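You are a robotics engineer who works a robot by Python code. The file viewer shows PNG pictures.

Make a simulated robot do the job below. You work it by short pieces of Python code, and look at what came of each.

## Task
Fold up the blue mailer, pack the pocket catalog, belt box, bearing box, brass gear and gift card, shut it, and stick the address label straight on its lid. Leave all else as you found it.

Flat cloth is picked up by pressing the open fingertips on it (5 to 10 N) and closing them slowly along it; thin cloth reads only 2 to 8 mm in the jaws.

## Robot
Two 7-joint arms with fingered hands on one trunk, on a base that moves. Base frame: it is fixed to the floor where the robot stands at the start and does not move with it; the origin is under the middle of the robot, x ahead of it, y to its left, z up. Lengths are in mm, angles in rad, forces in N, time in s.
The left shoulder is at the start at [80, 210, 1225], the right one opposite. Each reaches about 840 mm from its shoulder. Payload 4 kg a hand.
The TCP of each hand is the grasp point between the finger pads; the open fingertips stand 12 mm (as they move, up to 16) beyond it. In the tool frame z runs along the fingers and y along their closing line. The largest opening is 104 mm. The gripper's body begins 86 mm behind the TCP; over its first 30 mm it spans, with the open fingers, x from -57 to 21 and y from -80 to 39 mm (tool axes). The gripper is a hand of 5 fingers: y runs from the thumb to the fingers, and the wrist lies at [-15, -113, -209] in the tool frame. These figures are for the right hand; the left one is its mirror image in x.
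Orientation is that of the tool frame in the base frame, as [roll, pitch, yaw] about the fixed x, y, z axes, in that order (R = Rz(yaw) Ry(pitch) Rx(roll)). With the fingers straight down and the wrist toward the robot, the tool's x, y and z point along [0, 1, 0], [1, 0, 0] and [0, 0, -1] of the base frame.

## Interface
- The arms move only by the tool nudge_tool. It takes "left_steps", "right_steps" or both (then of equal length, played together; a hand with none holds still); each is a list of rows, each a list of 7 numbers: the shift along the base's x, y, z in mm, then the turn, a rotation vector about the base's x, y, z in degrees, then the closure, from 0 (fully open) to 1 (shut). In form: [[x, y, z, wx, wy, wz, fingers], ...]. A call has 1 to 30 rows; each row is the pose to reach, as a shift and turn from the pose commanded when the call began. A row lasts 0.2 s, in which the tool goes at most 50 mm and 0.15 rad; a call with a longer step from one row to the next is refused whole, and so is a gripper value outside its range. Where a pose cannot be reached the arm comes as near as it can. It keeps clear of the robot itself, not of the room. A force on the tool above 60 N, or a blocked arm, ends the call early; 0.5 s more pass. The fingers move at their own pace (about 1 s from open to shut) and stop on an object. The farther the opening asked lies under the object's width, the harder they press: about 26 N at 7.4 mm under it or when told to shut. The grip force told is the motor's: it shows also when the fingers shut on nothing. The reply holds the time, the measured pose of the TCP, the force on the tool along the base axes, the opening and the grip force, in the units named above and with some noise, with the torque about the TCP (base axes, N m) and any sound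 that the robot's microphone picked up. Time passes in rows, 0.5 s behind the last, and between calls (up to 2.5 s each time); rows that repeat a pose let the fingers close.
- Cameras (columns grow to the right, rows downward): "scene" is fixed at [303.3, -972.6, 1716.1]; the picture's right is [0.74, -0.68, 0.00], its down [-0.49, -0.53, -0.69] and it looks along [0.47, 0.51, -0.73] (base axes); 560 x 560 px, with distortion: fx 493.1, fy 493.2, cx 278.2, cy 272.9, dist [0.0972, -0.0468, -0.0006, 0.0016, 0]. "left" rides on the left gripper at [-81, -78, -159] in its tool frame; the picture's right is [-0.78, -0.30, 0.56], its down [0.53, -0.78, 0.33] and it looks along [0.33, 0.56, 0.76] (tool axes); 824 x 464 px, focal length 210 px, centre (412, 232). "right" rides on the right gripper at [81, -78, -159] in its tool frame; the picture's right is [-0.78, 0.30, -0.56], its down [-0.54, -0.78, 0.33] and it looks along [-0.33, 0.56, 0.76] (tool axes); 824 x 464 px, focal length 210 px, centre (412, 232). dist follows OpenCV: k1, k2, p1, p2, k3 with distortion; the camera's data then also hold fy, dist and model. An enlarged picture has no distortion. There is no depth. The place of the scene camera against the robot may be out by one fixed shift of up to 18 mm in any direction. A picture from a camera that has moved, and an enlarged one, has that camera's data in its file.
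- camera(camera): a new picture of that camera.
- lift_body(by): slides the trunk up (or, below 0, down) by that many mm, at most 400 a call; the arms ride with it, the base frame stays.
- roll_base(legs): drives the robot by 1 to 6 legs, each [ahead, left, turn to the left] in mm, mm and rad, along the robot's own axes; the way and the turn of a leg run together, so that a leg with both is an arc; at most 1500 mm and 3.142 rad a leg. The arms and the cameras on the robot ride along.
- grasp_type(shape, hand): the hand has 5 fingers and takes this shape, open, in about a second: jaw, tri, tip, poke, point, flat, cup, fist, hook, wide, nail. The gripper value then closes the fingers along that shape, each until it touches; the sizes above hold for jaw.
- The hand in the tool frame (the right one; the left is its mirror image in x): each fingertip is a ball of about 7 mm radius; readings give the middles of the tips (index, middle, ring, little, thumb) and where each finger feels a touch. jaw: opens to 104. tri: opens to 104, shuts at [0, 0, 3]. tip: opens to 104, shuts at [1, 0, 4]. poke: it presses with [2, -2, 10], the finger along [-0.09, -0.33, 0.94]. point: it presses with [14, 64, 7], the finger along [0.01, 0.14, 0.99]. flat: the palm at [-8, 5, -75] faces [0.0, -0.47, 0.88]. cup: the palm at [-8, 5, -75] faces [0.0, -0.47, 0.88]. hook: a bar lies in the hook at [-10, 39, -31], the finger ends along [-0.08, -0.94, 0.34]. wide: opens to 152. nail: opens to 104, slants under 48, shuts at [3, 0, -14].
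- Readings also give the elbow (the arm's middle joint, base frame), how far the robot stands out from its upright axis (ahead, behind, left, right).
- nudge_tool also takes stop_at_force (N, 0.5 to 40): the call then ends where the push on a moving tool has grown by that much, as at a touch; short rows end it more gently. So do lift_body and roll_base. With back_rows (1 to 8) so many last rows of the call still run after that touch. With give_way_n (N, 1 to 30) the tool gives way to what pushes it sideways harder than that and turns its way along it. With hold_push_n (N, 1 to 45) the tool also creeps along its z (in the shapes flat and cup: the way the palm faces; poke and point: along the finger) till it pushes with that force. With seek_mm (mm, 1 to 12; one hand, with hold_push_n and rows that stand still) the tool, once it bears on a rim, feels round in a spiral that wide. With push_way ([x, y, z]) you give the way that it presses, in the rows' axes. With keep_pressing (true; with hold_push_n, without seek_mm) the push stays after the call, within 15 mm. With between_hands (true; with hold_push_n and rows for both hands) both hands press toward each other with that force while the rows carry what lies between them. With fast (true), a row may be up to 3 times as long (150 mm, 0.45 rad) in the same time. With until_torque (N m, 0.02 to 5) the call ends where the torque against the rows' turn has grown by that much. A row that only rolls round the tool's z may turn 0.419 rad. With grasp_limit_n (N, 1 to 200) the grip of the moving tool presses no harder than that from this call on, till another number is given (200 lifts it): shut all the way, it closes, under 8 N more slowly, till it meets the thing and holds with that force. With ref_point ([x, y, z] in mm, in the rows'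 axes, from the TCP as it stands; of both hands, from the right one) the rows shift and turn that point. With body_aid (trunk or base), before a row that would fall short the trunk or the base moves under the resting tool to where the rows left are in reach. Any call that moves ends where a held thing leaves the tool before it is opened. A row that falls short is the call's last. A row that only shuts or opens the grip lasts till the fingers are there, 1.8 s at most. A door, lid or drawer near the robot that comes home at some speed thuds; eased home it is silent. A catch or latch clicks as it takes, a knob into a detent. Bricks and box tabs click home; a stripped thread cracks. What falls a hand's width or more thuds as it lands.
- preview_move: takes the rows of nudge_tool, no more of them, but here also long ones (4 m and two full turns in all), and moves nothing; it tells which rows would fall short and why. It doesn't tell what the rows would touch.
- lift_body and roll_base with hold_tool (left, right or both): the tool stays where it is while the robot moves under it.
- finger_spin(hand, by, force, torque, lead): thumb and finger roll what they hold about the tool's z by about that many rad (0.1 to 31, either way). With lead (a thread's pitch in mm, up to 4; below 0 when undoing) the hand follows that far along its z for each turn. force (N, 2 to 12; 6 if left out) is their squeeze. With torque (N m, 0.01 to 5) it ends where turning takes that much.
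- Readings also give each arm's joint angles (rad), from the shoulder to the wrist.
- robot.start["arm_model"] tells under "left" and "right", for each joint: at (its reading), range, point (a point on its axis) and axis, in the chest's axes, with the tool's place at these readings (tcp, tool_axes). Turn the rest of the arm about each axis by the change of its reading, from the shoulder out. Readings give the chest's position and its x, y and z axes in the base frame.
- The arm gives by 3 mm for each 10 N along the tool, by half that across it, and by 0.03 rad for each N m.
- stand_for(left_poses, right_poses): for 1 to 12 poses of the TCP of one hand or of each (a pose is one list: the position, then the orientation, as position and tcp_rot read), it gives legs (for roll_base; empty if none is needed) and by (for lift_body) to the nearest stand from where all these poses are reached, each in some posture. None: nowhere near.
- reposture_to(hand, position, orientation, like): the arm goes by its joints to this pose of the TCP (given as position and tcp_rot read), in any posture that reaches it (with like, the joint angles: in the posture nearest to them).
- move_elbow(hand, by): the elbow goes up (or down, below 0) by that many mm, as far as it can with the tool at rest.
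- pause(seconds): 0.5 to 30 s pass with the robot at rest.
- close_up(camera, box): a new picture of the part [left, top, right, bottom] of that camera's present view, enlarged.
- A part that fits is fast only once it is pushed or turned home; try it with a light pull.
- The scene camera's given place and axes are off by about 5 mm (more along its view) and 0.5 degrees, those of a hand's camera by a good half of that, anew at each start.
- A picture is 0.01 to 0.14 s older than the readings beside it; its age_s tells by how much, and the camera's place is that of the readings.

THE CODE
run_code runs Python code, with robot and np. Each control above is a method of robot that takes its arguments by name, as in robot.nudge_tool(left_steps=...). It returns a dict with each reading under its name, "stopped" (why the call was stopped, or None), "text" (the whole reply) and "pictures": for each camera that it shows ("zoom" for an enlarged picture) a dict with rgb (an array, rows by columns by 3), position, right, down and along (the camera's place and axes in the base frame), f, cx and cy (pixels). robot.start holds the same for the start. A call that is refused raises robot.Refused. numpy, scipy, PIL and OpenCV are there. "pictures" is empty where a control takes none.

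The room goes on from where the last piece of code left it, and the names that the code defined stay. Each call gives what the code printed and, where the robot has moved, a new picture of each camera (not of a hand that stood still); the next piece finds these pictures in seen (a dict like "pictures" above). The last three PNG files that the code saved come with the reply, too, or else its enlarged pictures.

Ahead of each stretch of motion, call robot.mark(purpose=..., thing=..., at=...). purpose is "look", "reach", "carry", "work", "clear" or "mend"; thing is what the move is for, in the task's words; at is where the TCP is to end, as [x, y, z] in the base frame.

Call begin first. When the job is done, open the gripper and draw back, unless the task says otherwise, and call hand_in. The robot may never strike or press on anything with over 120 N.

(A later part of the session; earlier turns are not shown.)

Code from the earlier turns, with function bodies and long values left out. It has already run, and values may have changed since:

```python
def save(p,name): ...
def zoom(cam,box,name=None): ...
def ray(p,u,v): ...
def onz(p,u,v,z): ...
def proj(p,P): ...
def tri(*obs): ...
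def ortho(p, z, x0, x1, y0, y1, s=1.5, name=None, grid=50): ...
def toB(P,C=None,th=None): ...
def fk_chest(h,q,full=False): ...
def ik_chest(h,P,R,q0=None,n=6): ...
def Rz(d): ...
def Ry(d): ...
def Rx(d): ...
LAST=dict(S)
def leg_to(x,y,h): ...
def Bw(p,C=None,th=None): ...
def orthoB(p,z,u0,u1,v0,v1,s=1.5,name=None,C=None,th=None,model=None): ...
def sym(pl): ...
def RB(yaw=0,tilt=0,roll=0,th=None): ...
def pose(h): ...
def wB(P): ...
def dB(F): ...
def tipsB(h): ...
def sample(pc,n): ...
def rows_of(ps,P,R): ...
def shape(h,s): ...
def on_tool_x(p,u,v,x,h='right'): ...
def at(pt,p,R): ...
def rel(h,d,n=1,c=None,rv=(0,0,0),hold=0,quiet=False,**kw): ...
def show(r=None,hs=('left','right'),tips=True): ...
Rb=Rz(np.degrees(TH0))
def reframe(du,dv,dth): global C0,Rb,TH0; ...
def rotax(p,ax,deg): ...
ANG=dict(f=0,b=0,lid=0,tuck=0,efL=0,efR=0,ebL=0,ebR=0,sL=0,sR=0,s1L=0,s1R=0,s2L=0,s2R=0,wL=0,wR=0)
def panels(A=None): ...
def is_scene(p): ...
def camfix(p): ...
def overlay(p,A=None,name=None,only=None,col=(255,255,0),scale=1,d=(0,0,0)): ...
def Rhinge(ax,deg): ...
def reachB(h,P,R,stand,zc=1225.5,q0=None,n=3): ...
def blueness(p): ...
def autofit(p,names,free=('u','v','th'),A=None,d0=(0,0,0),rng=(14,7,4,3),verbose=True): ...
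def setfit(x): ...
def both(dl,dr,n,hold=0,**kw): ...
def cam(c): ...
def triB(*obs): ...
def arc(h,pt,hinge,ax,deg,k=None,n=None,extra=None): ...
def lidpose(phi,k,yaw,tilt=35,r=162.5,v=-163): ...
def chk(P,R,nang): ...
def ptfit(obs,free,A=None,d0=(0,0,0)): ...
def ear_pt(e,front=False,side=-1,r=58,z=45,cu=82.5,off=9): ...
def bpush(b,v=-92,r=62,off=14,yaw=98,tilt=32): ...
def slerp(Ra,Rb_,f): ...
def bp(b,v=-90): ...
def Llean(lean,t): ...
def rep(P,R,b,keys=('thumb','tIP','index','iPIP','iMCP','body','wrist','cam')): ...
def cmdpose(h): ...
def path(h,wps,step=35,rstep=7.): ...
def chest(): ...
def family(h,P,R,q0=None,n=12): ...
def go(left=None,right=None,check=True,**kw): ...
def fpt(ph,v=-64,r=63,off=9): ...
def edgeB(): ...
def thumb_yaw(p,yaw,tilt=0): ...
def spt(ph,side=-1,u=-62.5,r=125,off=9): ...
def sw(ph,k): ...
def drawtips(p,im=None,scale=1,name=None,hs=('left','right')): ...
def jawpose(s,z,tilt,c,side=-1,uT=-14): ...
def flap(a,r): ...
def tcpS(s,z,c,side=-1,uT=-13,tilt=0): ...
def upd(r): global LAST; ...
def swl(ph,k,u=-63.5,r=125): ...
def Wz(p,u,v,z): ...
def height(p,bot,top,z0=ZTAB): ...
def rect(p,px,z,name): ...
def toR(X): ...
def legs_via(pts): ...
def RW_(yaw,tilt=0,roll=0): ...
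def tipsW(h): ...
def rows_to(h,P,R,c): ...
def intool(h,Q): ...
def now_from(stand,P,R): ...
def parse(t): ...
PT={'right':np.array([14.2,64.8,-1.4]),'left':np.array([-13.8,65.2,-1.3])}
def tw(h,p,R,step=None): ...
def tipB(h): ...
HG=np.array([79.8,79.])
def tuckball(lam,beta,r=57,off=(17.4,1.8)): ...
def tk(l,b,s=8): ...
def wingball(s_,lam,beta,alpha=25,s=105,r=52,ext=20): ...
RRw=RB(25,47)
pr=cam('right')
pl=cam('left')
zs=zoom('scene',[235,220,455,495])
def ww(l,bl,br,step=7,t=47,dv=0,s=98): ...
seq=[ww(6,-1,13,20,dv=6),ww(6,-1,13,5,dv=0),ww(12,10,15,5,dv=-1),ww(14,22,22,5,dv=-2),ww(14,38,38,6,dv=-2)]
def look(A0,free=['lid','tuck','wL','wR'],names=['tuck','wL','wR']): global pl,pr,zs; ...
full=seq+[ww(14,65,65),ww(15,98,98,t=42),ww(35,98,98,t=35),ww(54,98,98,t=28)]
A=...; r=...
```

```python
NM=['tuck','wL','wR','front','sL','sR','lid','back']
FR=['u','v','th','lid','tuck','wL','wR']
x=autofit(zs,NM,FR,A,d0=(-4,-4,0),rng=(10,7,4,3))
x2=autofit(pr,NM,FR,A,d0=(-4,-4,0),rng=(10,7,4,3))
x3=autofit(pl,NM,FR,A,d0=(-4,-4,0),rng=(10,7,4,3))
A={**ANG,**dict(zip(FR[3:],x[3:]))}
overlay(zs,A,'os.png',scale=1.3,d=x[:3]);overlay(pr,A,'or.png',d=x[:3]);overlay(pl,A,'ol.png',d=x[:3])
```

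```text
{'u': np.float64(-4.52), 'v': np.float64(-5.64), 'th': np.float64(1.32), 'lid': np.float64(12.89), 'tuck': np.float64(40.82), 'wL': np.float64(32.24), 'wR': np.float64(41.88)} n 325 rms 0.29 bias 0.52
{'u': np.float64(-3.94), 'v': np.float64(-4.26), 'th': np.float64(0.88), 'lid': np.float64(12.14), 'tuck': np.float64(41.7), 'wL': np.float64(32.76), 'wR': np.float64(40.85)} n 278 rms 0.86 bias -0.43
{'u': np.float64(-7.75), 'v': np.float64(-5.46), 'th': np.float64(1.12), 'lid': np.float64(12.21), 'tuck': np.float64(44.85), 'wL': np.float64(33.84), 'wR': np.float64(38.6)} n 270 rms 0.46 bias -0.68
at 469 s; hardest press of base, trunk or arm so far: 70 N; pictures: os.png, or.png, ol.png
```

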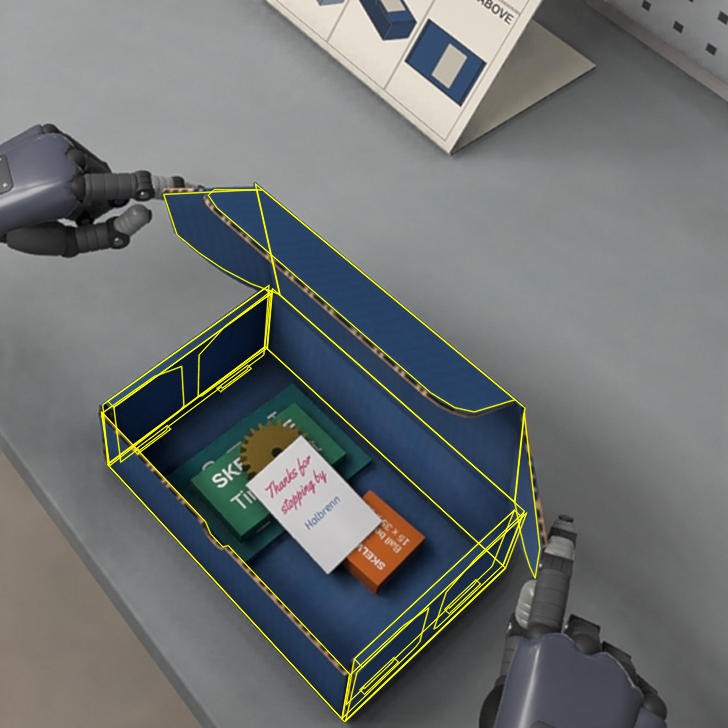

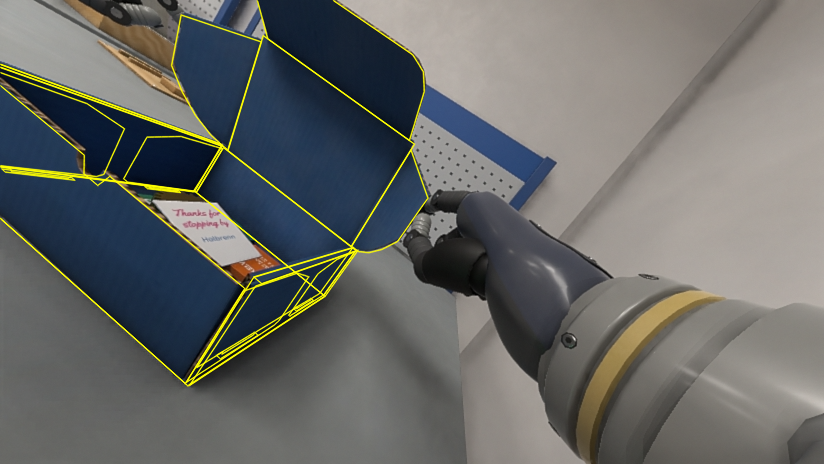

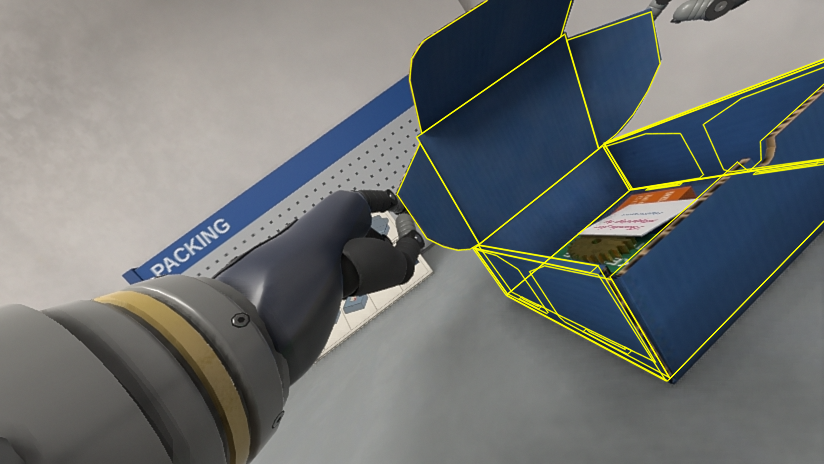

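```python
reframe(-4.7,-5.3,1.2);ANG.update(tuck=41.5)
seq=[ww(13,52,52,7,dv=-1),ww(13,65,65,7,dv=-1),ww(13,80,80,6,t=45,dv=-1),ww(14,96,96,5,t=43,dv=-1)]
r=go(left=[s[0] for s in seq],right=[s[1] for s in seq],tips=False,hold=1)
print(tipB('left'),tipB('right'))
def look2(A0,d0=(0,0,0),FR=FR):
    global zs,pr,pl
    pr=cam('right');pl=cam('left');zs=zoom('scene',[235,240,455,505])
    A={**ANG,**A0}
    xs=[autofit(p,NM,FR,A,d0=d0,rng=(12,7,4,3)) for p in(zs,pr,pl)];x=xs[0]
    A.update(zip(FR[3:],x[3:]))
    overlay(zs,A,'os.png',scale=1.3,d=x[:3]);overlay(pr,A,'or.png',d=x[:3]);overlay(pl,A,'ol.png',d=x[:3]);return A,xs
A,xs=look2(dict(lid=14,wL=94,wR=94))
```

```text
t 471.8 stopped:  {'left_touch': [[-19.5, 67.3, 4.7], None, None, None, None], 'right_touch': [[18.9, 68.4, 5.0], None, None, None, None], 'hardest press of base, trunk or arm so far': '70 N', 'stops so far': 1}
left B [-32.7 144.8 114.4] F [1.3 2.1 0.3] gap 96.1 grip 0.1 q [1.861, 0.663, -2.196, 2.087, 0.206, -0.265, 0.323] elb [-484.  414.  151.]
right B [ -31.4 -147.1  116.3] F [ 1.  -2.6  0. ] gap 96.1 grip 0.0 q [1.475, 1.159, -2.206, 2.033, -1.038, -0.365, 2.014] elb [-424. -471.  273.]
[  3.38 112.12 157.38] [   4.93 -115.6   159.92]
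{'u': np.float64(-7.13), 'v': np.float64(-1.49), 'th': np.float64(-0.74), 'lid': np.float64(14.9), 'tuck': np.float64(38.91), 'wL': np.float64(97.71), 'wR': np.float64(96.08)} n 345 rms 0.57 bias -1.46
{'u': np.float64(-5.09), 'v': np.float64(-0.05), 'th': np.float64(-1.27), 'lid': np.float64(15.62), 'tuck': np.float64(43.67), 'wL': np.float64(99.13), 'wR': np.float64(93.13)} n 343 rms 0.62 bias -0.82
{'u': np.float64(-6.92), 'v': np.float64(-1.65), 'th': np.float64(-0.84), 'lid': np.float64(15.21), 'tuck': np.float64(44.55), 'wL': np.float64(98.56), 'wR': np.float64(93.94)} n 332 rms 0.46 bias -0.78
at 472 s; hardest press of base, trunk or arm so far: 70 N; pictures: scene, right, left, os.png, or.png, ol.png
```

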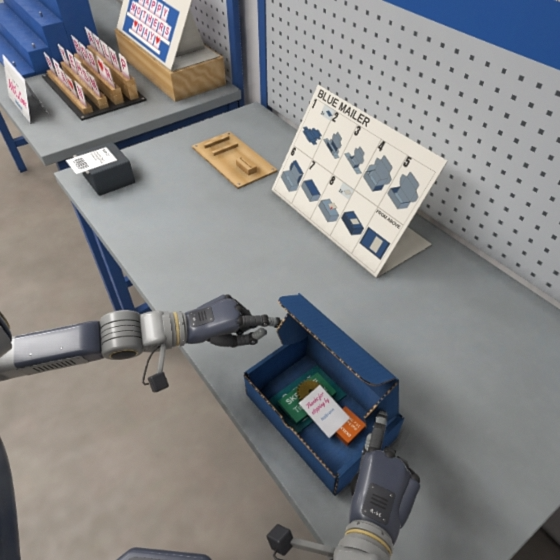

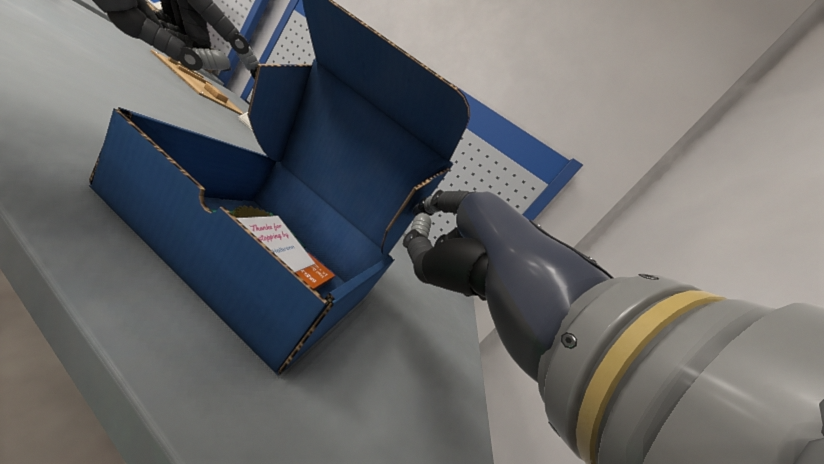

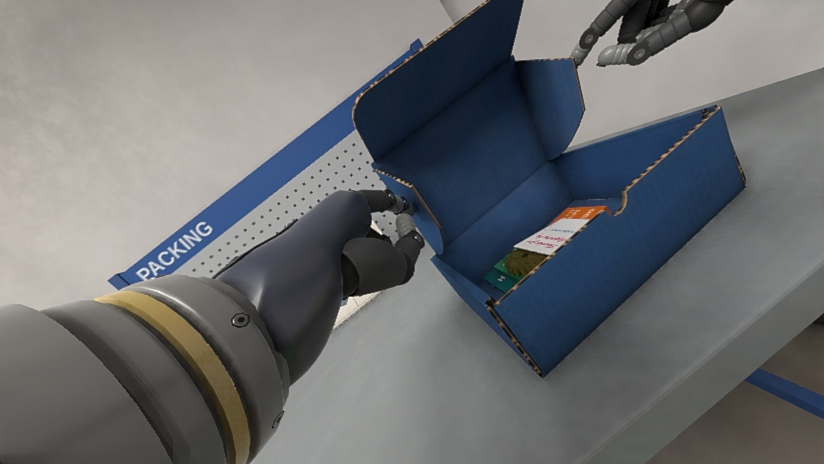

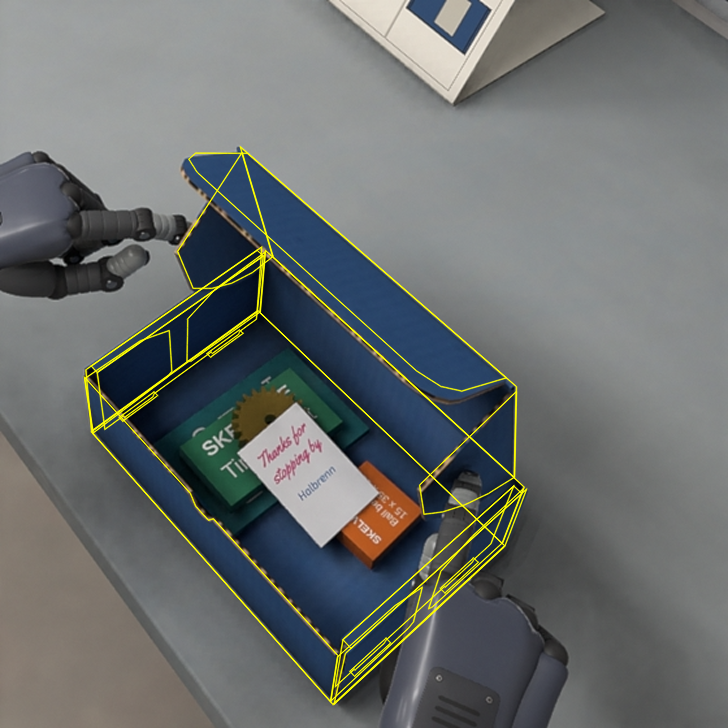

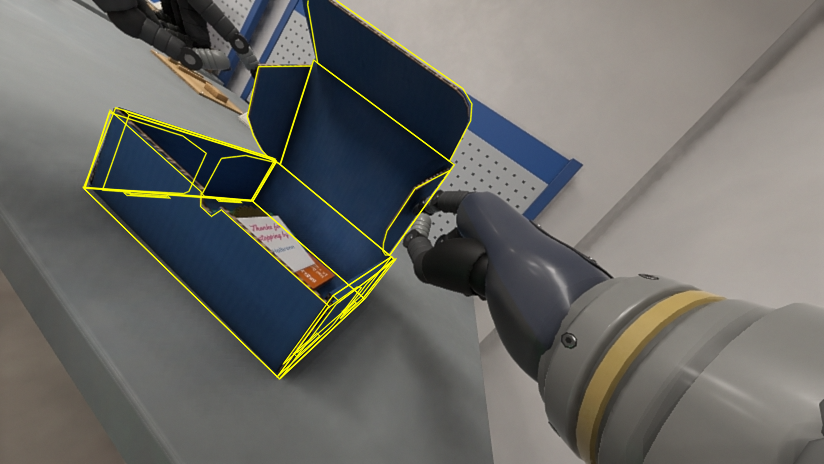

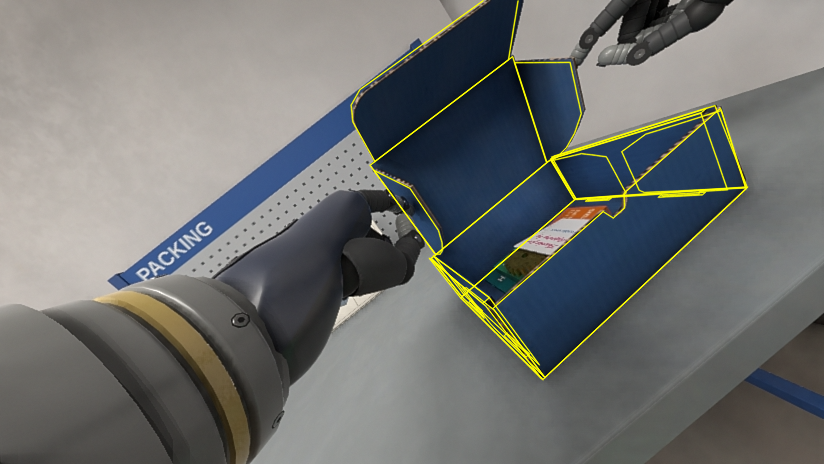

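```python
reframe(-6.5,-1.2,-0.9);ANG.update(tuck=42,lid=15.2,wL=98,wR=94)
def sd(p,lam):
    l=np.radians(lam);q=np.array([p[0],p[2]])-HG;return np.array([-q[0]*np.sin(l)+q[1]*np.cos(l),-q[0]*np.cos(l)-q[1]*np.sin(l)])
def fromsd(s,d,v,lam):
    l=np.radians(lam);return np.array([HG[0]-s*np.sin(l)-d*np.cos(l),v,HG[1]+s*np.cos(l)-d*np.sin(l)])
bL,bR=tipB('left'),tipB('right');sL_,sR_=sd(bL,14.6),sd(bR,14.6);print(bL,bR,sL_,sR_)
def lw(lam,t): return tw('left',fromsd(*sL_,113,lam),RB(-25,t),7),tw('right',fromsd(*sR_,-113,lam),RB(25,t),7)
seq=[lw(22,39),lw(30,35),lw(38,32)];seq2=[lw(45,30),lw(52,28)]
print(fromsd(*sL_,113,52),fromsd(*sR_,113,52))
r=go(left=[s[0] for s in seq],right=[s[1] for s in seq],tips=False)
print(tipB('left'),tipB('right'))
A,xs=look2(dict(lid=38))
```

```text
[  8.1  113.47 157.38] [  13.23 -114.21  159.92] [93.92 49.63] [95.09 44.03]
[-24.76 113.    97.72] [-22.24 113.   102.85]
t 474.5 stopped:  {'hardest press of base, trunk or arm so far': '70 N', 'stops so far': 1}
left B [-59.8 148.8  87.7] F [0.2 0.4 0.3] gap 96.1 grip 0.1 q [1.752, 0.826, -2.213, 2.161, 0.089, -0.443, 0.586] elb [-469.  444.  186.]
right B [ -56.5 -147.2   92.9] F [-0.2  0.4  0.1] gap 96.1 grip 0.1 q [1.332, 1.381, -2.306, 2.136, -0.681, -0.534, 1.878] elb [-369. -487.  337.]
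[-17.   113.39 121.33] [ -14.98 -111.77  125.47]
{'u': np.float64(0.47), 'v': np.float64(-1.05), 'th': np.float64(0.12), 'lid': np.float64(41.16), 'tuck': np.float64(-134.06), 'wL': np.float64(100.61), 'wR': np.float64(92.77)} n 208 rms 0.54 bias -0.42
{'u': np.float64(3.24), 'v': np.float64(2.15), 'th': np.float64(-0.48), 'lid': np.float64(35.41), 'tuck': np.float64(-43.21), 'wL': np.float64(90.56), 'wR': np.float64(81.78)} n 231 rms 0.49 bias -0.93
{'u': np.float64(0.26), 'v': np.float64(-0.72), 'th': np.float64(-0.04), 'lid': np.float64(37.05), 'tuck': np.float64(249.84), 'wL': np.float64(67.89), 'wR': np.float64(103.41)} n 199 rms 0.58 bias -0.39
at 475 s; hardest press of base, trunk or arm so far: 70 N; pictures: scene, right, left, os.png, or.png, ol.png
```

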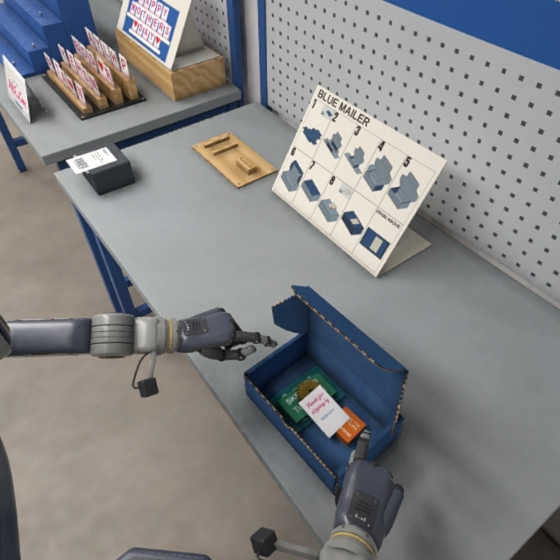

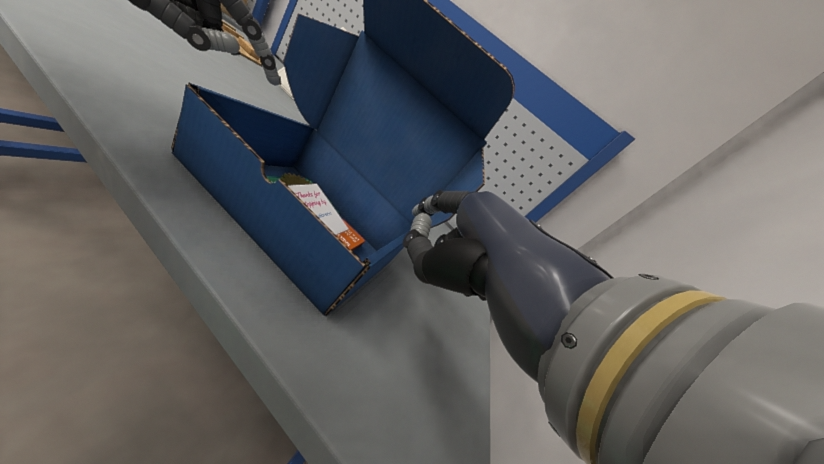

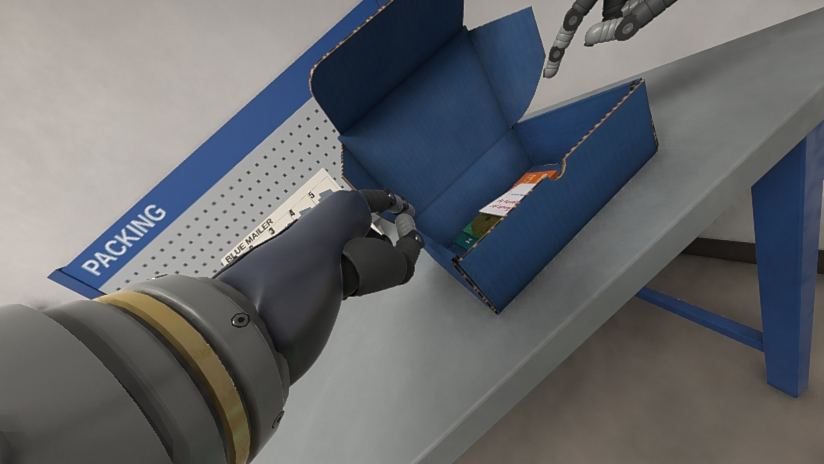

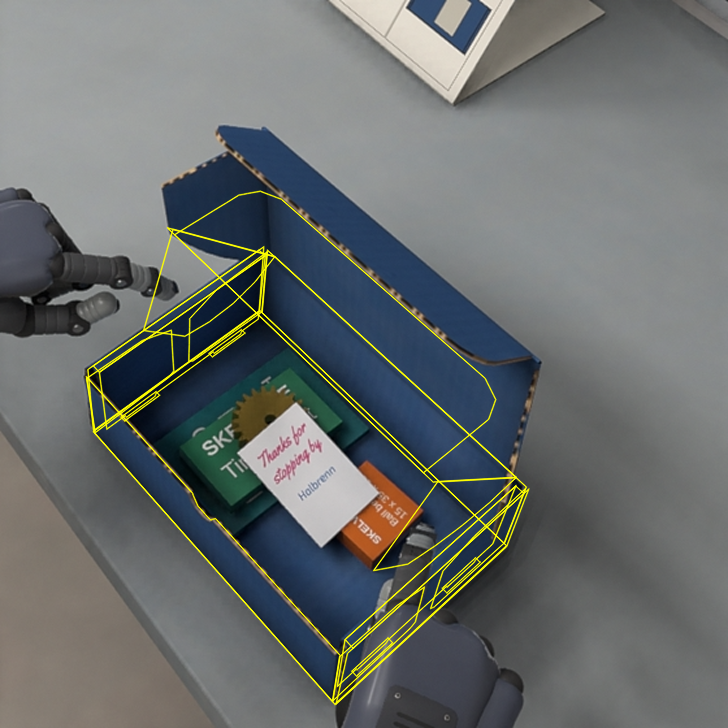

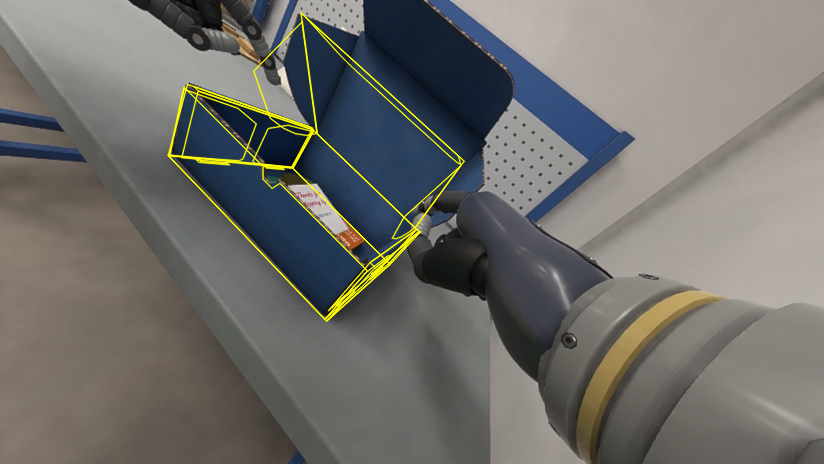

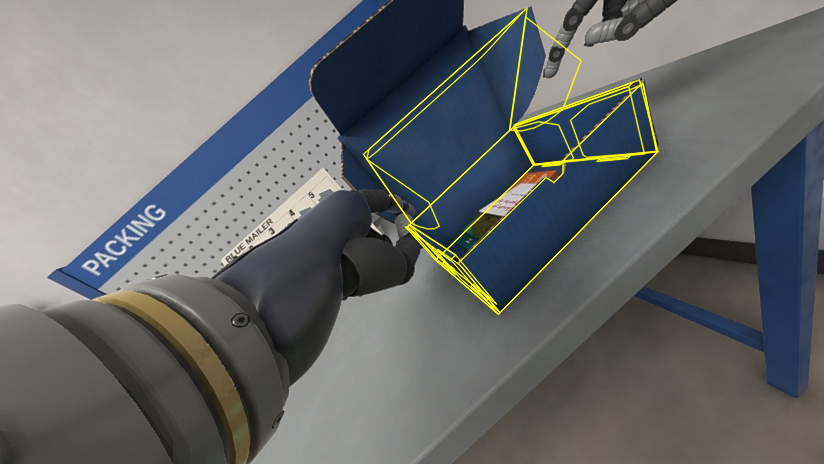

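```python
A,xs=look2(dict(lid=8,wL=62,wR=62,tuck=42))
zz=zoom('right',[150,0,310,100],'zz.png');zz2=zoom('scene',[185,300,285,375],'zz2.png')
```

```text
{'u': np.float64(-0.6), 'v': np.float64(2.42), 'th': np.float64(0.11), 'lid': np.float64(6.69), 'tuck': np.float64(44.97), 'wL': np.float64(69.43), 'wR': np.float64(61.12)} n 285 rms 0.31 bias -1.83
{'u': np.float64(3.34), 'v': np.float64(2.17), 'th': np.float64(-0.43), 'lid': np.float64(6.69), 'tuck': np.float64(43.3), 'wL': np.float64(58.75), 'wR': np.float64(64.32)} n 285 rms 0.53 bias -0.76
{'u': np.float64(0.27), 'v': np.float64(-0.73), 'th': np.float64(-0.09), 'lid': np.float64(6.62), 'tuck': np.float64(41.67), 'wL': np.float64(67.67), 'wR': np.float64(41.24)} n 277 rms 0.49 bias -0.21
at 475 s; hardest press of base, trunk or arm so far: 70 N; pictures: ol.png, zz.png, zz2.png
```

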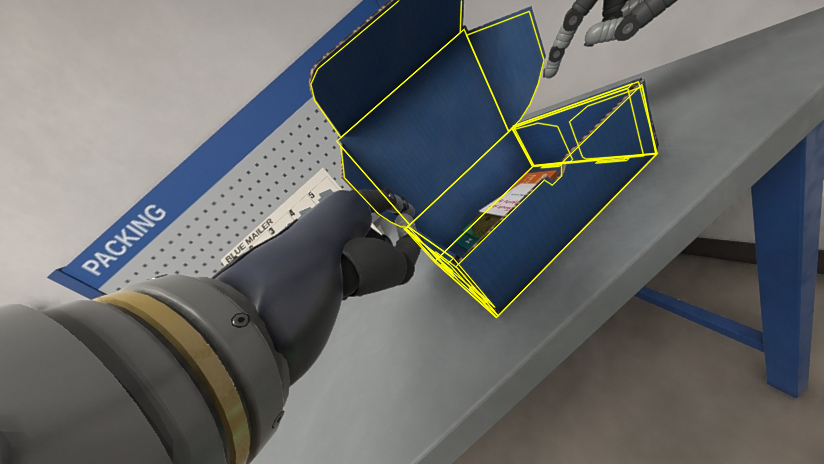

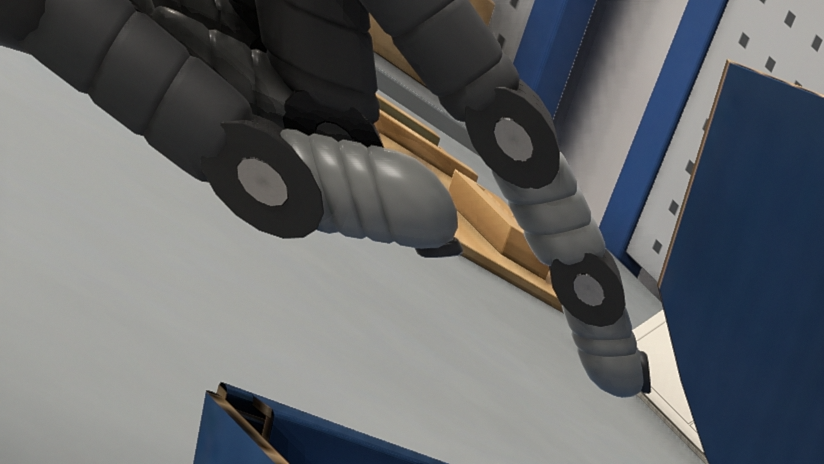

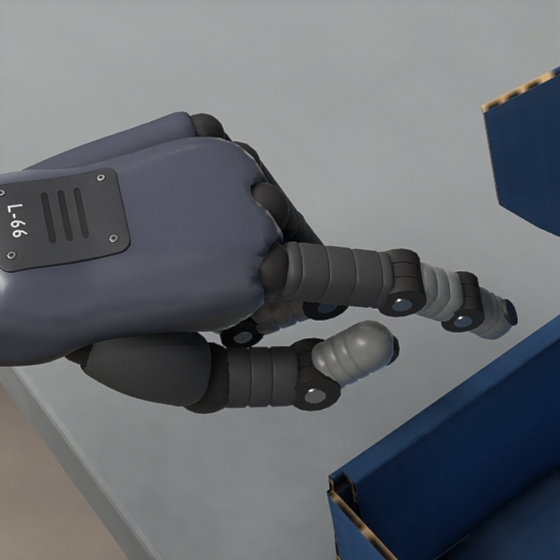

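```python
ANG.update(lid=6.7,tuck=43,wL=65,wR=62.5);reframe(0.7,1.0,-0.1)
P,R=pose('left')
def onplane_tool(p,u,v,x):
    o,d=ray(camfix(p),u,v);o=R.T@(o-P);d=R.T@d;return o+d*(x-o[0])/d[0]
print(LAST['left_fingertips'])
for n,(u,v),x in[('thumb tip',(410,197),-18),('thumb IP cap',(262,181),-20),('idx tip',(612,365),-14),('DIP cap',(589,290),-22),('PIP cap',(513,138),-24),('thumb nail',(440,252),-18)]:
    print(n,onplane_tool(zz,u,v,x).round(1))
for n,a,b in[('IP cap',(262,181),(316,396)),('PIP cap',(513,138),(402,304)),('DIP cap',(589,290),(462,322)),('thumb tip',(410,197),(370,345))]:
    X,e=tri((zz,*a),(camfix(zz2),*b));print(n,(R.T@(X-P)).round(1),e)
def RV(side,lam,psi=12,theta=30,rho=0):
    ps,th=np.radians(psi),np.radians(theta)
    z=np.array([np.sin(ps)*np.cos(th),-side*np.cos(ps)*np.cos(th),-np.sin(th)]);y=np.array([np.cos(ps),side*np.sin(ps),0])
    return Rb@Ry(-(lam-rho))@np.c_[np.cross(y,z),y,z]
st=wB(np.array([*LAST['robot x, y, heading'][:2],0]))[:2];print(st)
for h,s_ in(('left',1),('right',-1)):
    q=LAST[h+'_joint angles']
    for lam,rho in((8,0),(35,10),(60,20)):
        w=tw(h,fromsd(105,-9,s_*93,lam),RV(s_,lam,12,30,rho));e,q,el=reachB(h,w[0],w[1],st,LAST['chest position'][2],q)
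        print(h,lam,e,q,el,'wrist',wB(w[0]+w[1]@[15*s_,-113,-209]).round(0),'cam',wB(w[0]+w[1]@[-81*s_,-78,-159]).round(0))
```

```text
[[-14.4, 63.3, 0.1], [10.4, -6.1, -57.4], [24.4, -9.1, -62.2], [36.4, -8.6, -65.9], [-16.8, 30.3, -26.9]]
thumb tip [-18.   35.4 -28.4]
thumb IP cap [-20.   12.4 -28.1]
idx tip [-14.   66.   -0.1]
DIP cap [-22.   63.5 -17. ]
PIP cap [-24.   55.6 -41.7]
thumb nail [-18.   37.6 -19.7]
IP cap [-27.5  11.7 -30.4] [1.1, 1.1]
PIP cap [-23.2  54.8 -42.1] [1.1, 1.1]
DIP cap [-23.5  62.4 -18.1] [1.2, 1.2]
thumb tip [-20.8  34.4 -29.6] [1.1, 1.1]
[-498.2    17.64]
left 8 0.0 [ 1.08  0.23 -1.14  1.92  0.83 -0.87  0.59] [-409.  289.   87.] wrist [-149.  246.  232.] cam [-105.  164.  297.]
left 35 0.0 [ 1.02 -0.27 -0.76  1.89  1.22 -0.9  -0.4 ] [-483.  155.   96.] wrist [-201.  246.  151.] cam [-177.  164.  226.]
left 60 0.0 [ 0.76 -0.32 -0.46  1.65  1.79 -0.95 -1.11] [-507.  159.  101.] wrist [-222.  246.   62.] cam [-218.  164.  140.]
right 8 0.0 [ 1.3   1.05 -1.84  1.9   0.71 -0.25  1.45] [-370. -450.  238.] wrist [-149. -246.  232.] cam [-104. -164.  297.]
right 35 0.0 [ 1.51  0.94 -2.16  1.87  1.17  0.22  0.59] [-422. -440.  213.] wrist [-200. -246.  151.] cam [-177. -164.  226.]
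right 60 0.0 [ 1.4   0.93 -2.4   1.63  1.    0.78  0.59] [-392. -440.  215.] wrist [-221. -246.   62.] cam [-218. -164.  140.]
at 475 s; hardest press of base, trunk or arm so far: 70 N; pictures: none, as the robot has not moved
```

```python
def vw(lam,vv,d=-10,s=92,rho=0,psi=5,step=None,theta=30):
    return tuple(tw(h,fromsd(s,d,s_*vv,lam),RV(s_,lam,psi,theta,rho),step) for h,s_ in(('left',1),('right',-1)))
w0=(tw('left',[-15,160,130],RB(-30,30),20),tw('right',[-15,-160,130],RB(30,30),20))
seqA=[w0,vw(7,172,d=-14),vw(7,128,d=-12,step=20),vw(8,103,d=-11,step=6)]
seqB=[vw(20,102,rho=2,psi=6,step=7),vw(32,102,rho=5,psi=7,step=7),vw(45,102,rho=9,psi=8,step=7),vw(58,102,rho=12,psi=8,step=7)]
r=go(left=[s[0] for s in seqA+seqB],right=[s[1] for s in seqA+seqB],preview=True)
if 'every row' in r['text']:
    robot.mark(purpose='mend',thing='wings of the lid',at=[float(x) for x in seqA[-1][1][0]])
    r=go(left=[s[0] for s in seqA[:3]],right=[s[1] for s in seqA[:3]],hold=1)
    A,xs=look2({})
```

```text
preview n=31: every row is in reach
t 477.9 stopped:  {'hardest press of base, trunk or arm so far': '70 N', 'stops so far': 1}
left B [ 16.8 130.2 151.8] F [0.2 0.1 0.6] gap 96.1 grip 0.1 q [1.192, 1.426, -2.051, 1.806, 1.121, 0.103, 1.312] elb [-320.  506.  345.]
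   tips [[78.5, 128.1, 171.8], [3.9, 184.4, 170.0], [1.2, 195.3, 159.9], [2.0, 204.5, 151.4], [42.2, 147.5, 183.1]]
right B [  17.1 -129.   149.5] F [ 0.4 -0.9  0. ] gap 96.1 grip 0.0 q [1.253, 1.342, -1.974, 1.761, -0.209, 0.131, 2.566] elb [-350. -483.  317.]
   tips [[77.6, -127.3, 168.9], [3.0, -182.8, 168.0], [0.3, -194.3, 157.0], [-0.2, -203.9, 148.9], [42.7, -146.1, 181.9]]
{'u': np.float64(0.28), 'v': np.float64(-1.25), 'th': np.float64(0.3), 'lid': np.float64(7.88), 'tuck': np.float64(41.38), 'wL': np.float64(66.92), 'wR': np.float64(66.59)} n 325 rms 0.55 bias 0.17
{'u': np.float64(1.81), 'v': np.float64(-1.15), 'th': np.float64(-0.59), 'lid': np.float64(9.13), 'tuck': np.float64(43.06), 'wL': np.float64(68.53), 'wR': np.float64(61.09)} n 232 rms 0.61 bias -0.85
{'u': np.float64(-0.81), 'v': np.float64(-1.61), 'th': np.float64(0.37), 'lid': np.float64(8.29), 'tuck': np.float64(42.91), 'wL': np.float64(64.08), 'wR': np.float64(65.17)} n 238 rms 0.6 bias -0.29
at 478 s; hardest press of base, trunk or arm so far: 70 N; pictures: scene, right, left, os.png, or.png, ol.png
```

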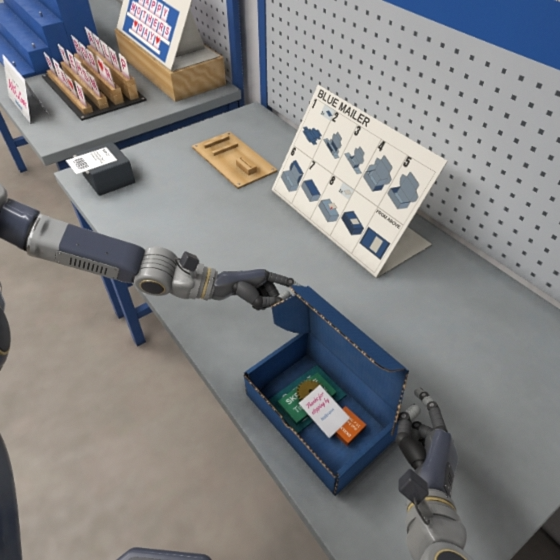

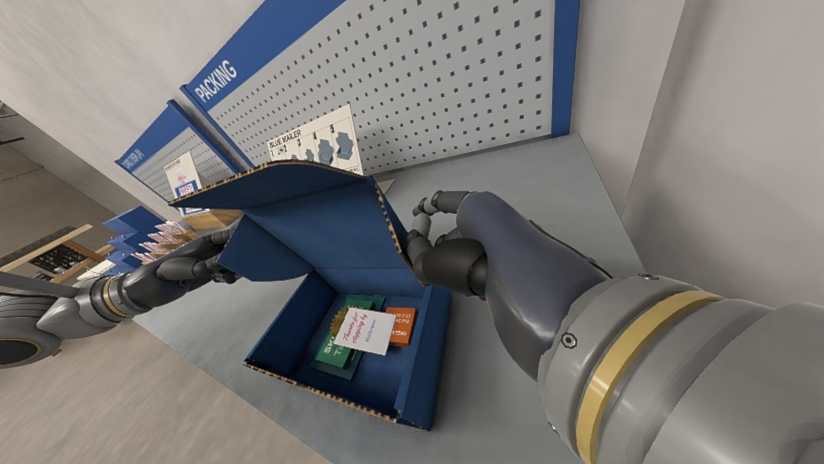

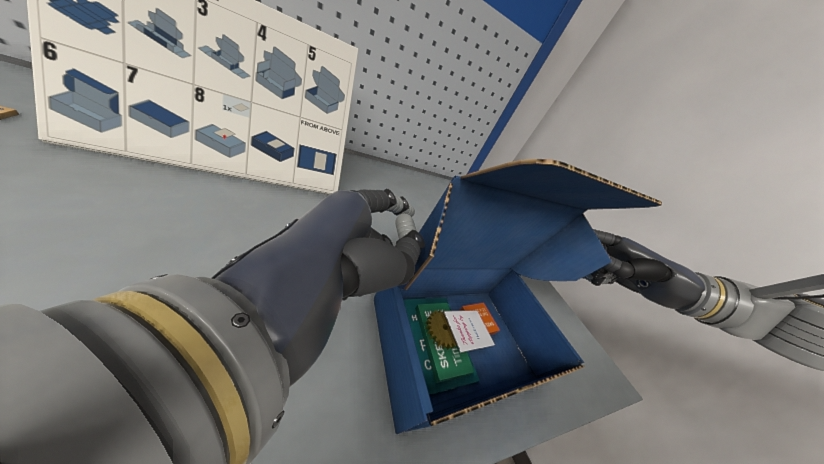

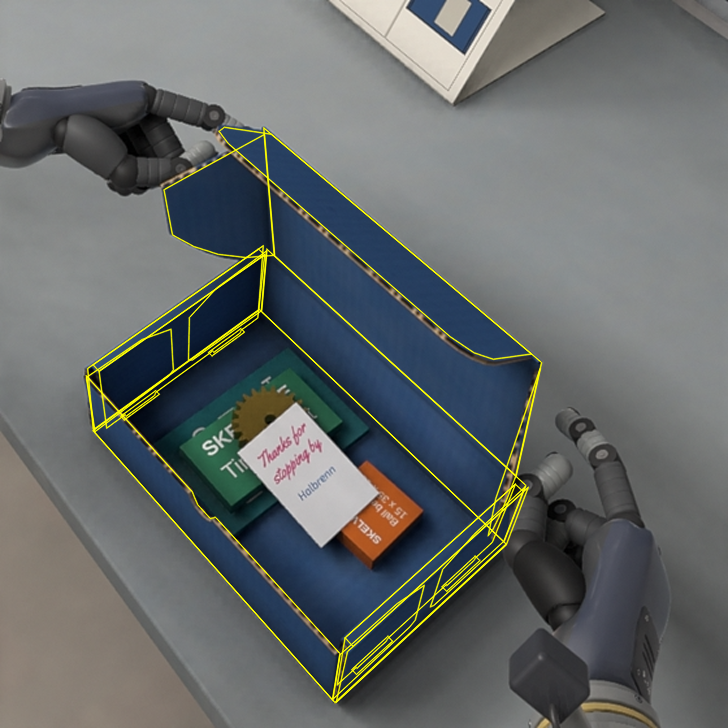

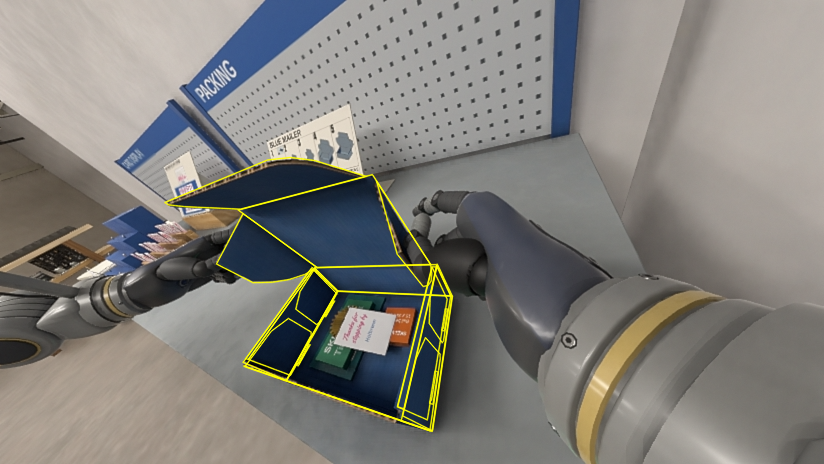

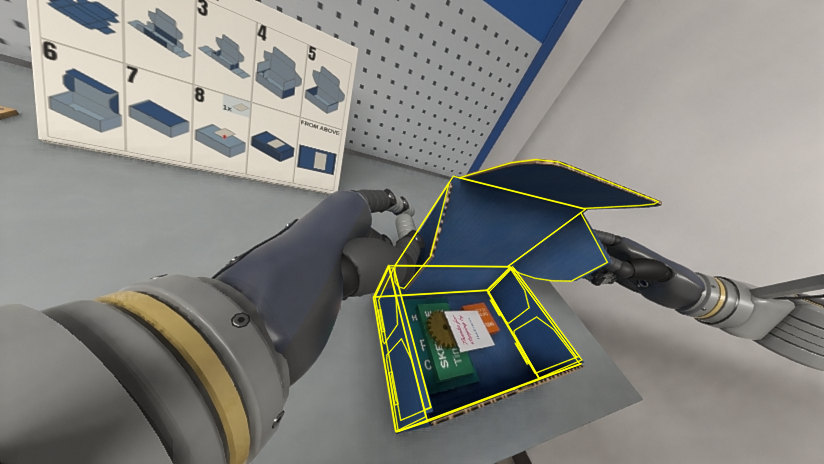

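```python
reframe(0.3,-1.3,0.1)
s_=vw(9,100,d=-11,step=5)
r=go(left=[s_[0]],right=[s_[1]],hold=1)
A,xs=look2(dict(lid=11,wL=90,wR=90))
```

```text
t 479.8 stopped:  {'left_touch': [[-14.5, 55.1, -12.2], None, None, None, [-23.0, 30.0, -21.0]], 'right_touch': [[16.0, 55.3, -12.8], None, None, None, [22.0, 28.9, -20.3]], 'hardest press of base, trunk or arm so far': '70 N', 'stops so far': 1}
left B [ 14.3 101.  148.1] F [1.1 3.4 0.6] gap 0.1 grip 0.0 q [1.237, 1.136, -1.894, 1.84, 0.993, -0.129, 1.189] elb [-341.  491.  260.]
   tips [[75.9, 100.6, 169.1], [0.2, 155.0, 166.1], [-2.2, 165.9, 155.9], [-1.3, 175.1, 147.5], [39.2, 119.0, 181.6]]
right B [  14.1 -100.7  149.1] F [-0.5 -3.1 -0.7] gap 96.1 grip 0.0 q [1.223, 1.276, -1.967, 1.801, -0.232, 0.037, 2.52] elb [-346. -474.  301.]
   tips [[75.2, -99.9, 170.9], [-0.8, -154.4, 167.0], [-3.2, -165.9, 155.9], [-3.4, -175.5, 147.7], [39.0, -118.8, 182.2]]
{'u': np.float64(-1.08), 'v': np.float64(-1.16), 'th': np.float64(0.03), 'lid': np.float64(7.88), 'tuck': np.float64(42.83), 'wL': np.float64(94.65), 'wR': np.float64(93.93)} n 329 rms 0.62 bias -0.6
{'u': np.float64(4.08), 'v': np.float64(0.79), 'th': np.float64(-0.71), 'lid': np.float64(9.82), 'tuck': np.float64(42.23), 'wL': np.float64(90.19), 'wR': np.float64(94.41)} n 233 rms 0.47 bias -0.65
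{'u': np.float64(2.63), 'v': np.float64(-1.38), 'th': np.float64(-0.17), 'lid': np.float64(8.97), 'tuck': np.float64(41.07), 'wL': np.float64(94.98), 'wR': np.float64(83.45)} n 228 rms 0.37 bias 0.4
at 480 s; hardest press of base, trunk or arm so far: 70 N; pictures: scene, right, left, os.png, or.png, ol.png
```

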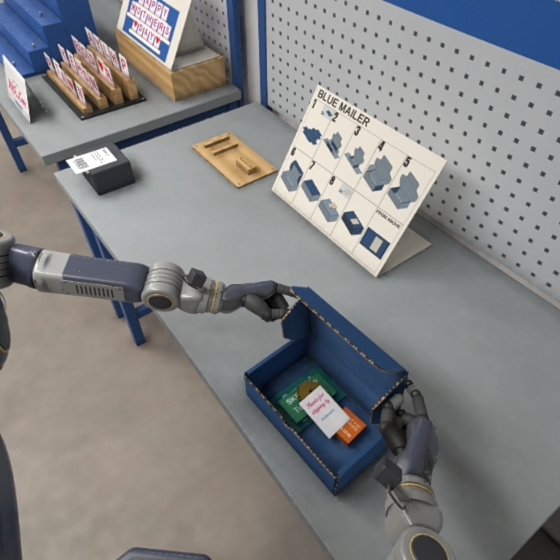

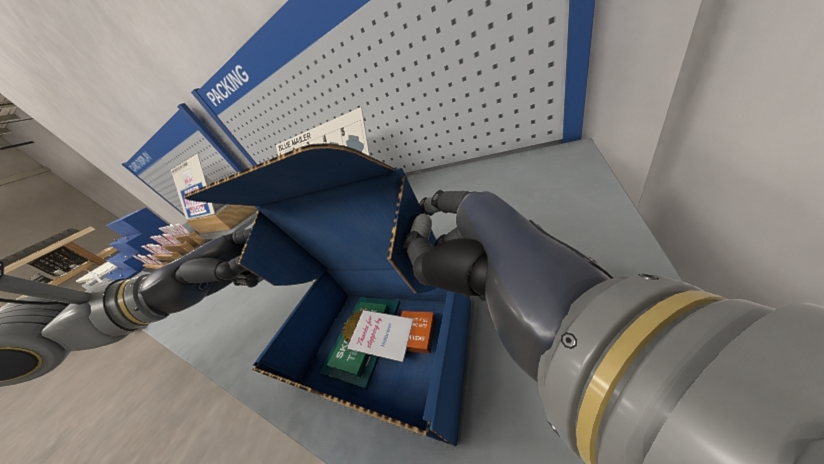

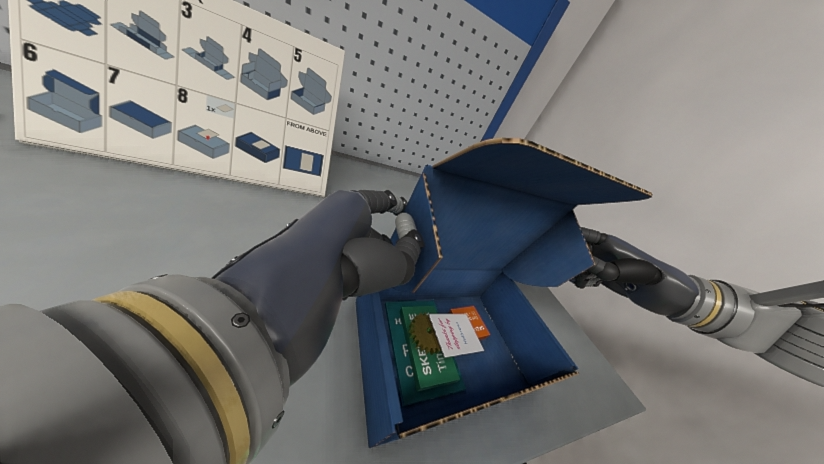

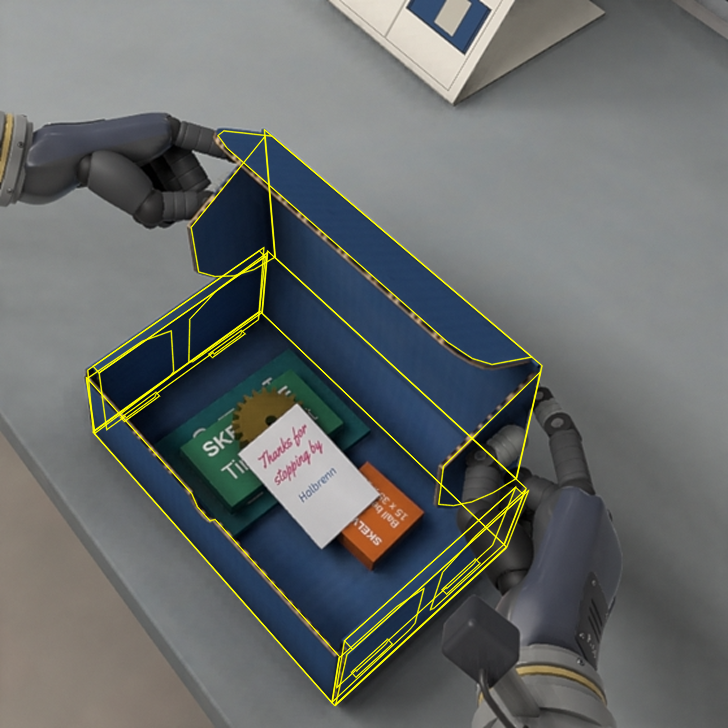

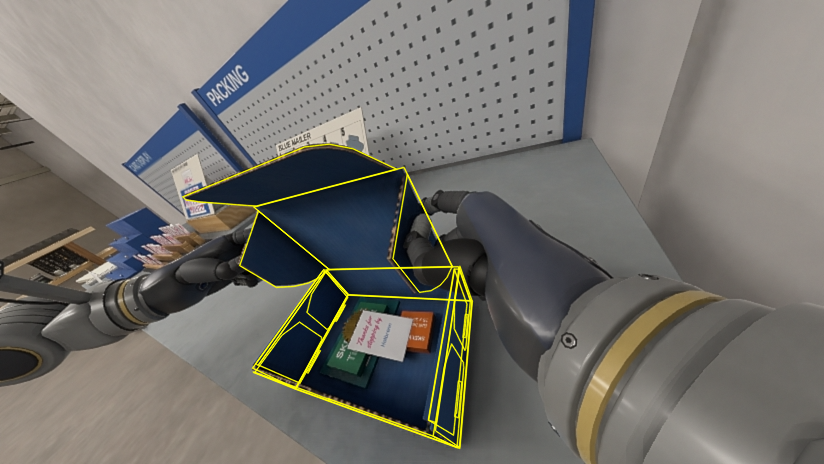

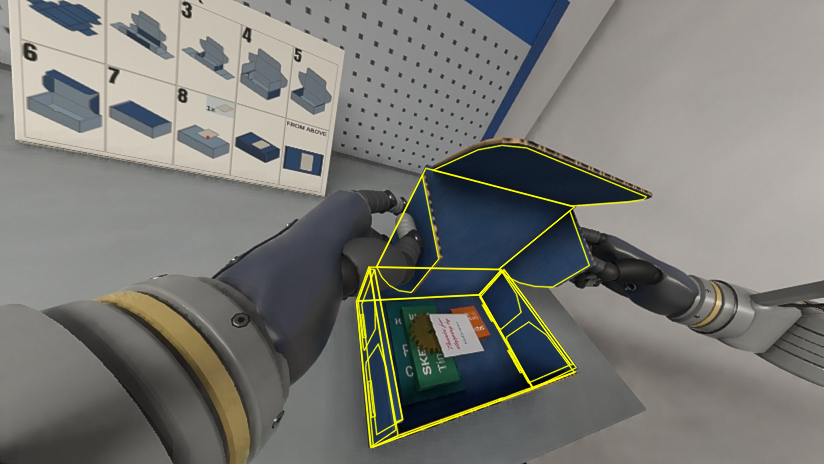

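```python
robot.mark(purpose='work',thing='lid',at=[float(x) for x in vw(58,100,rho=10)[1][0]])
seq=[vw(20,100,d=-11,rho=2,step=5),vw(35,100,d=-11,rho=5,step=5)]
r=go(left=[s[0] for s in seq],right=[s[1] for s in seq],rstep=3.5)
A,xs=look2(dict(lid=33,wL=94,wR=94))
```

```text
t 482.1 stopped:  {'left_touch': [[-15.1, 55.5, -12.2], None, None, None, [-22.3, 29.6, -19.9]], 'right_touch': [[15.8, 55.0, -12.5], None, None, None, [23.7, 28.8, -20.6]], 'hardest press of base, trunk or arm so far': '70 N', 'stops so far': 1}
left B [-14.8 100.2 118.2] F [-1.3  2.4 -0.2] gap 0.1 grip 0.0 q [1.424, 0.923, -2.131, 1.763, 0.733, 0.305, 0.937] elb [-395.  469.  209.]
   tips [[33.5, 99.8, 160.3], [-34.3, 154.5, 129.1], [-32.8, 165.2, 118.6], [-28.7, 174.4, 110.9], [-3.6, 118.0, 157.9]]
right B [ -13.1 -101.3  118.4] F [ 1.4 -3.   1.2] gap 96.1 grip 0.0 q [1.62, 0.691, -1.972, 1.724, -0.613, 0.36, 2.103] elb [-452. -390.  156.]
   tips [[36.1, -100.6, 160.8], [-33.6, -155.0, 129.7], [-31.8, -166.5, 118.5], [-29.1, -176.1, 110.8], [-2.0, -119.3, 156.6]]
{'u': np.float64(-6.09), 'v': np.float64(-2.67), 'th': np.float64(0.79), 'lid': np.float64(29.05), 'tuck': np.float64(55.9), 'wL': np.float64(102.22), 'wR': np.float64(97.32)} n 292 rms 0.44 bias -2.01
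{'u': np.float64(-3.18), 'v': np.float64(-1.09), 'th': np.float64(0.23), 'lid': np.float64(31.53), 'tuck': np.float64(41.4), 'wL': np.float64(85.09), 'wR': np.float64(97.05)} n 297 rms 0.81 bias -1.02
{'u': np.float64(-7.28), 'v': np.float64(-0.86), 'th': np.float64(0.42), 'lid': np.float64(31.34), 'tuck': np.float64(41.03), 'wL': np.float64(98.19), 'wR': np.float64(83.01)} n 285 rms 0.76 bias -0.86
at 482 s; hardest press of base, trunk or arm so far: 70 N; pictures: scene, right, left, os.png, or.png, ol.png
```

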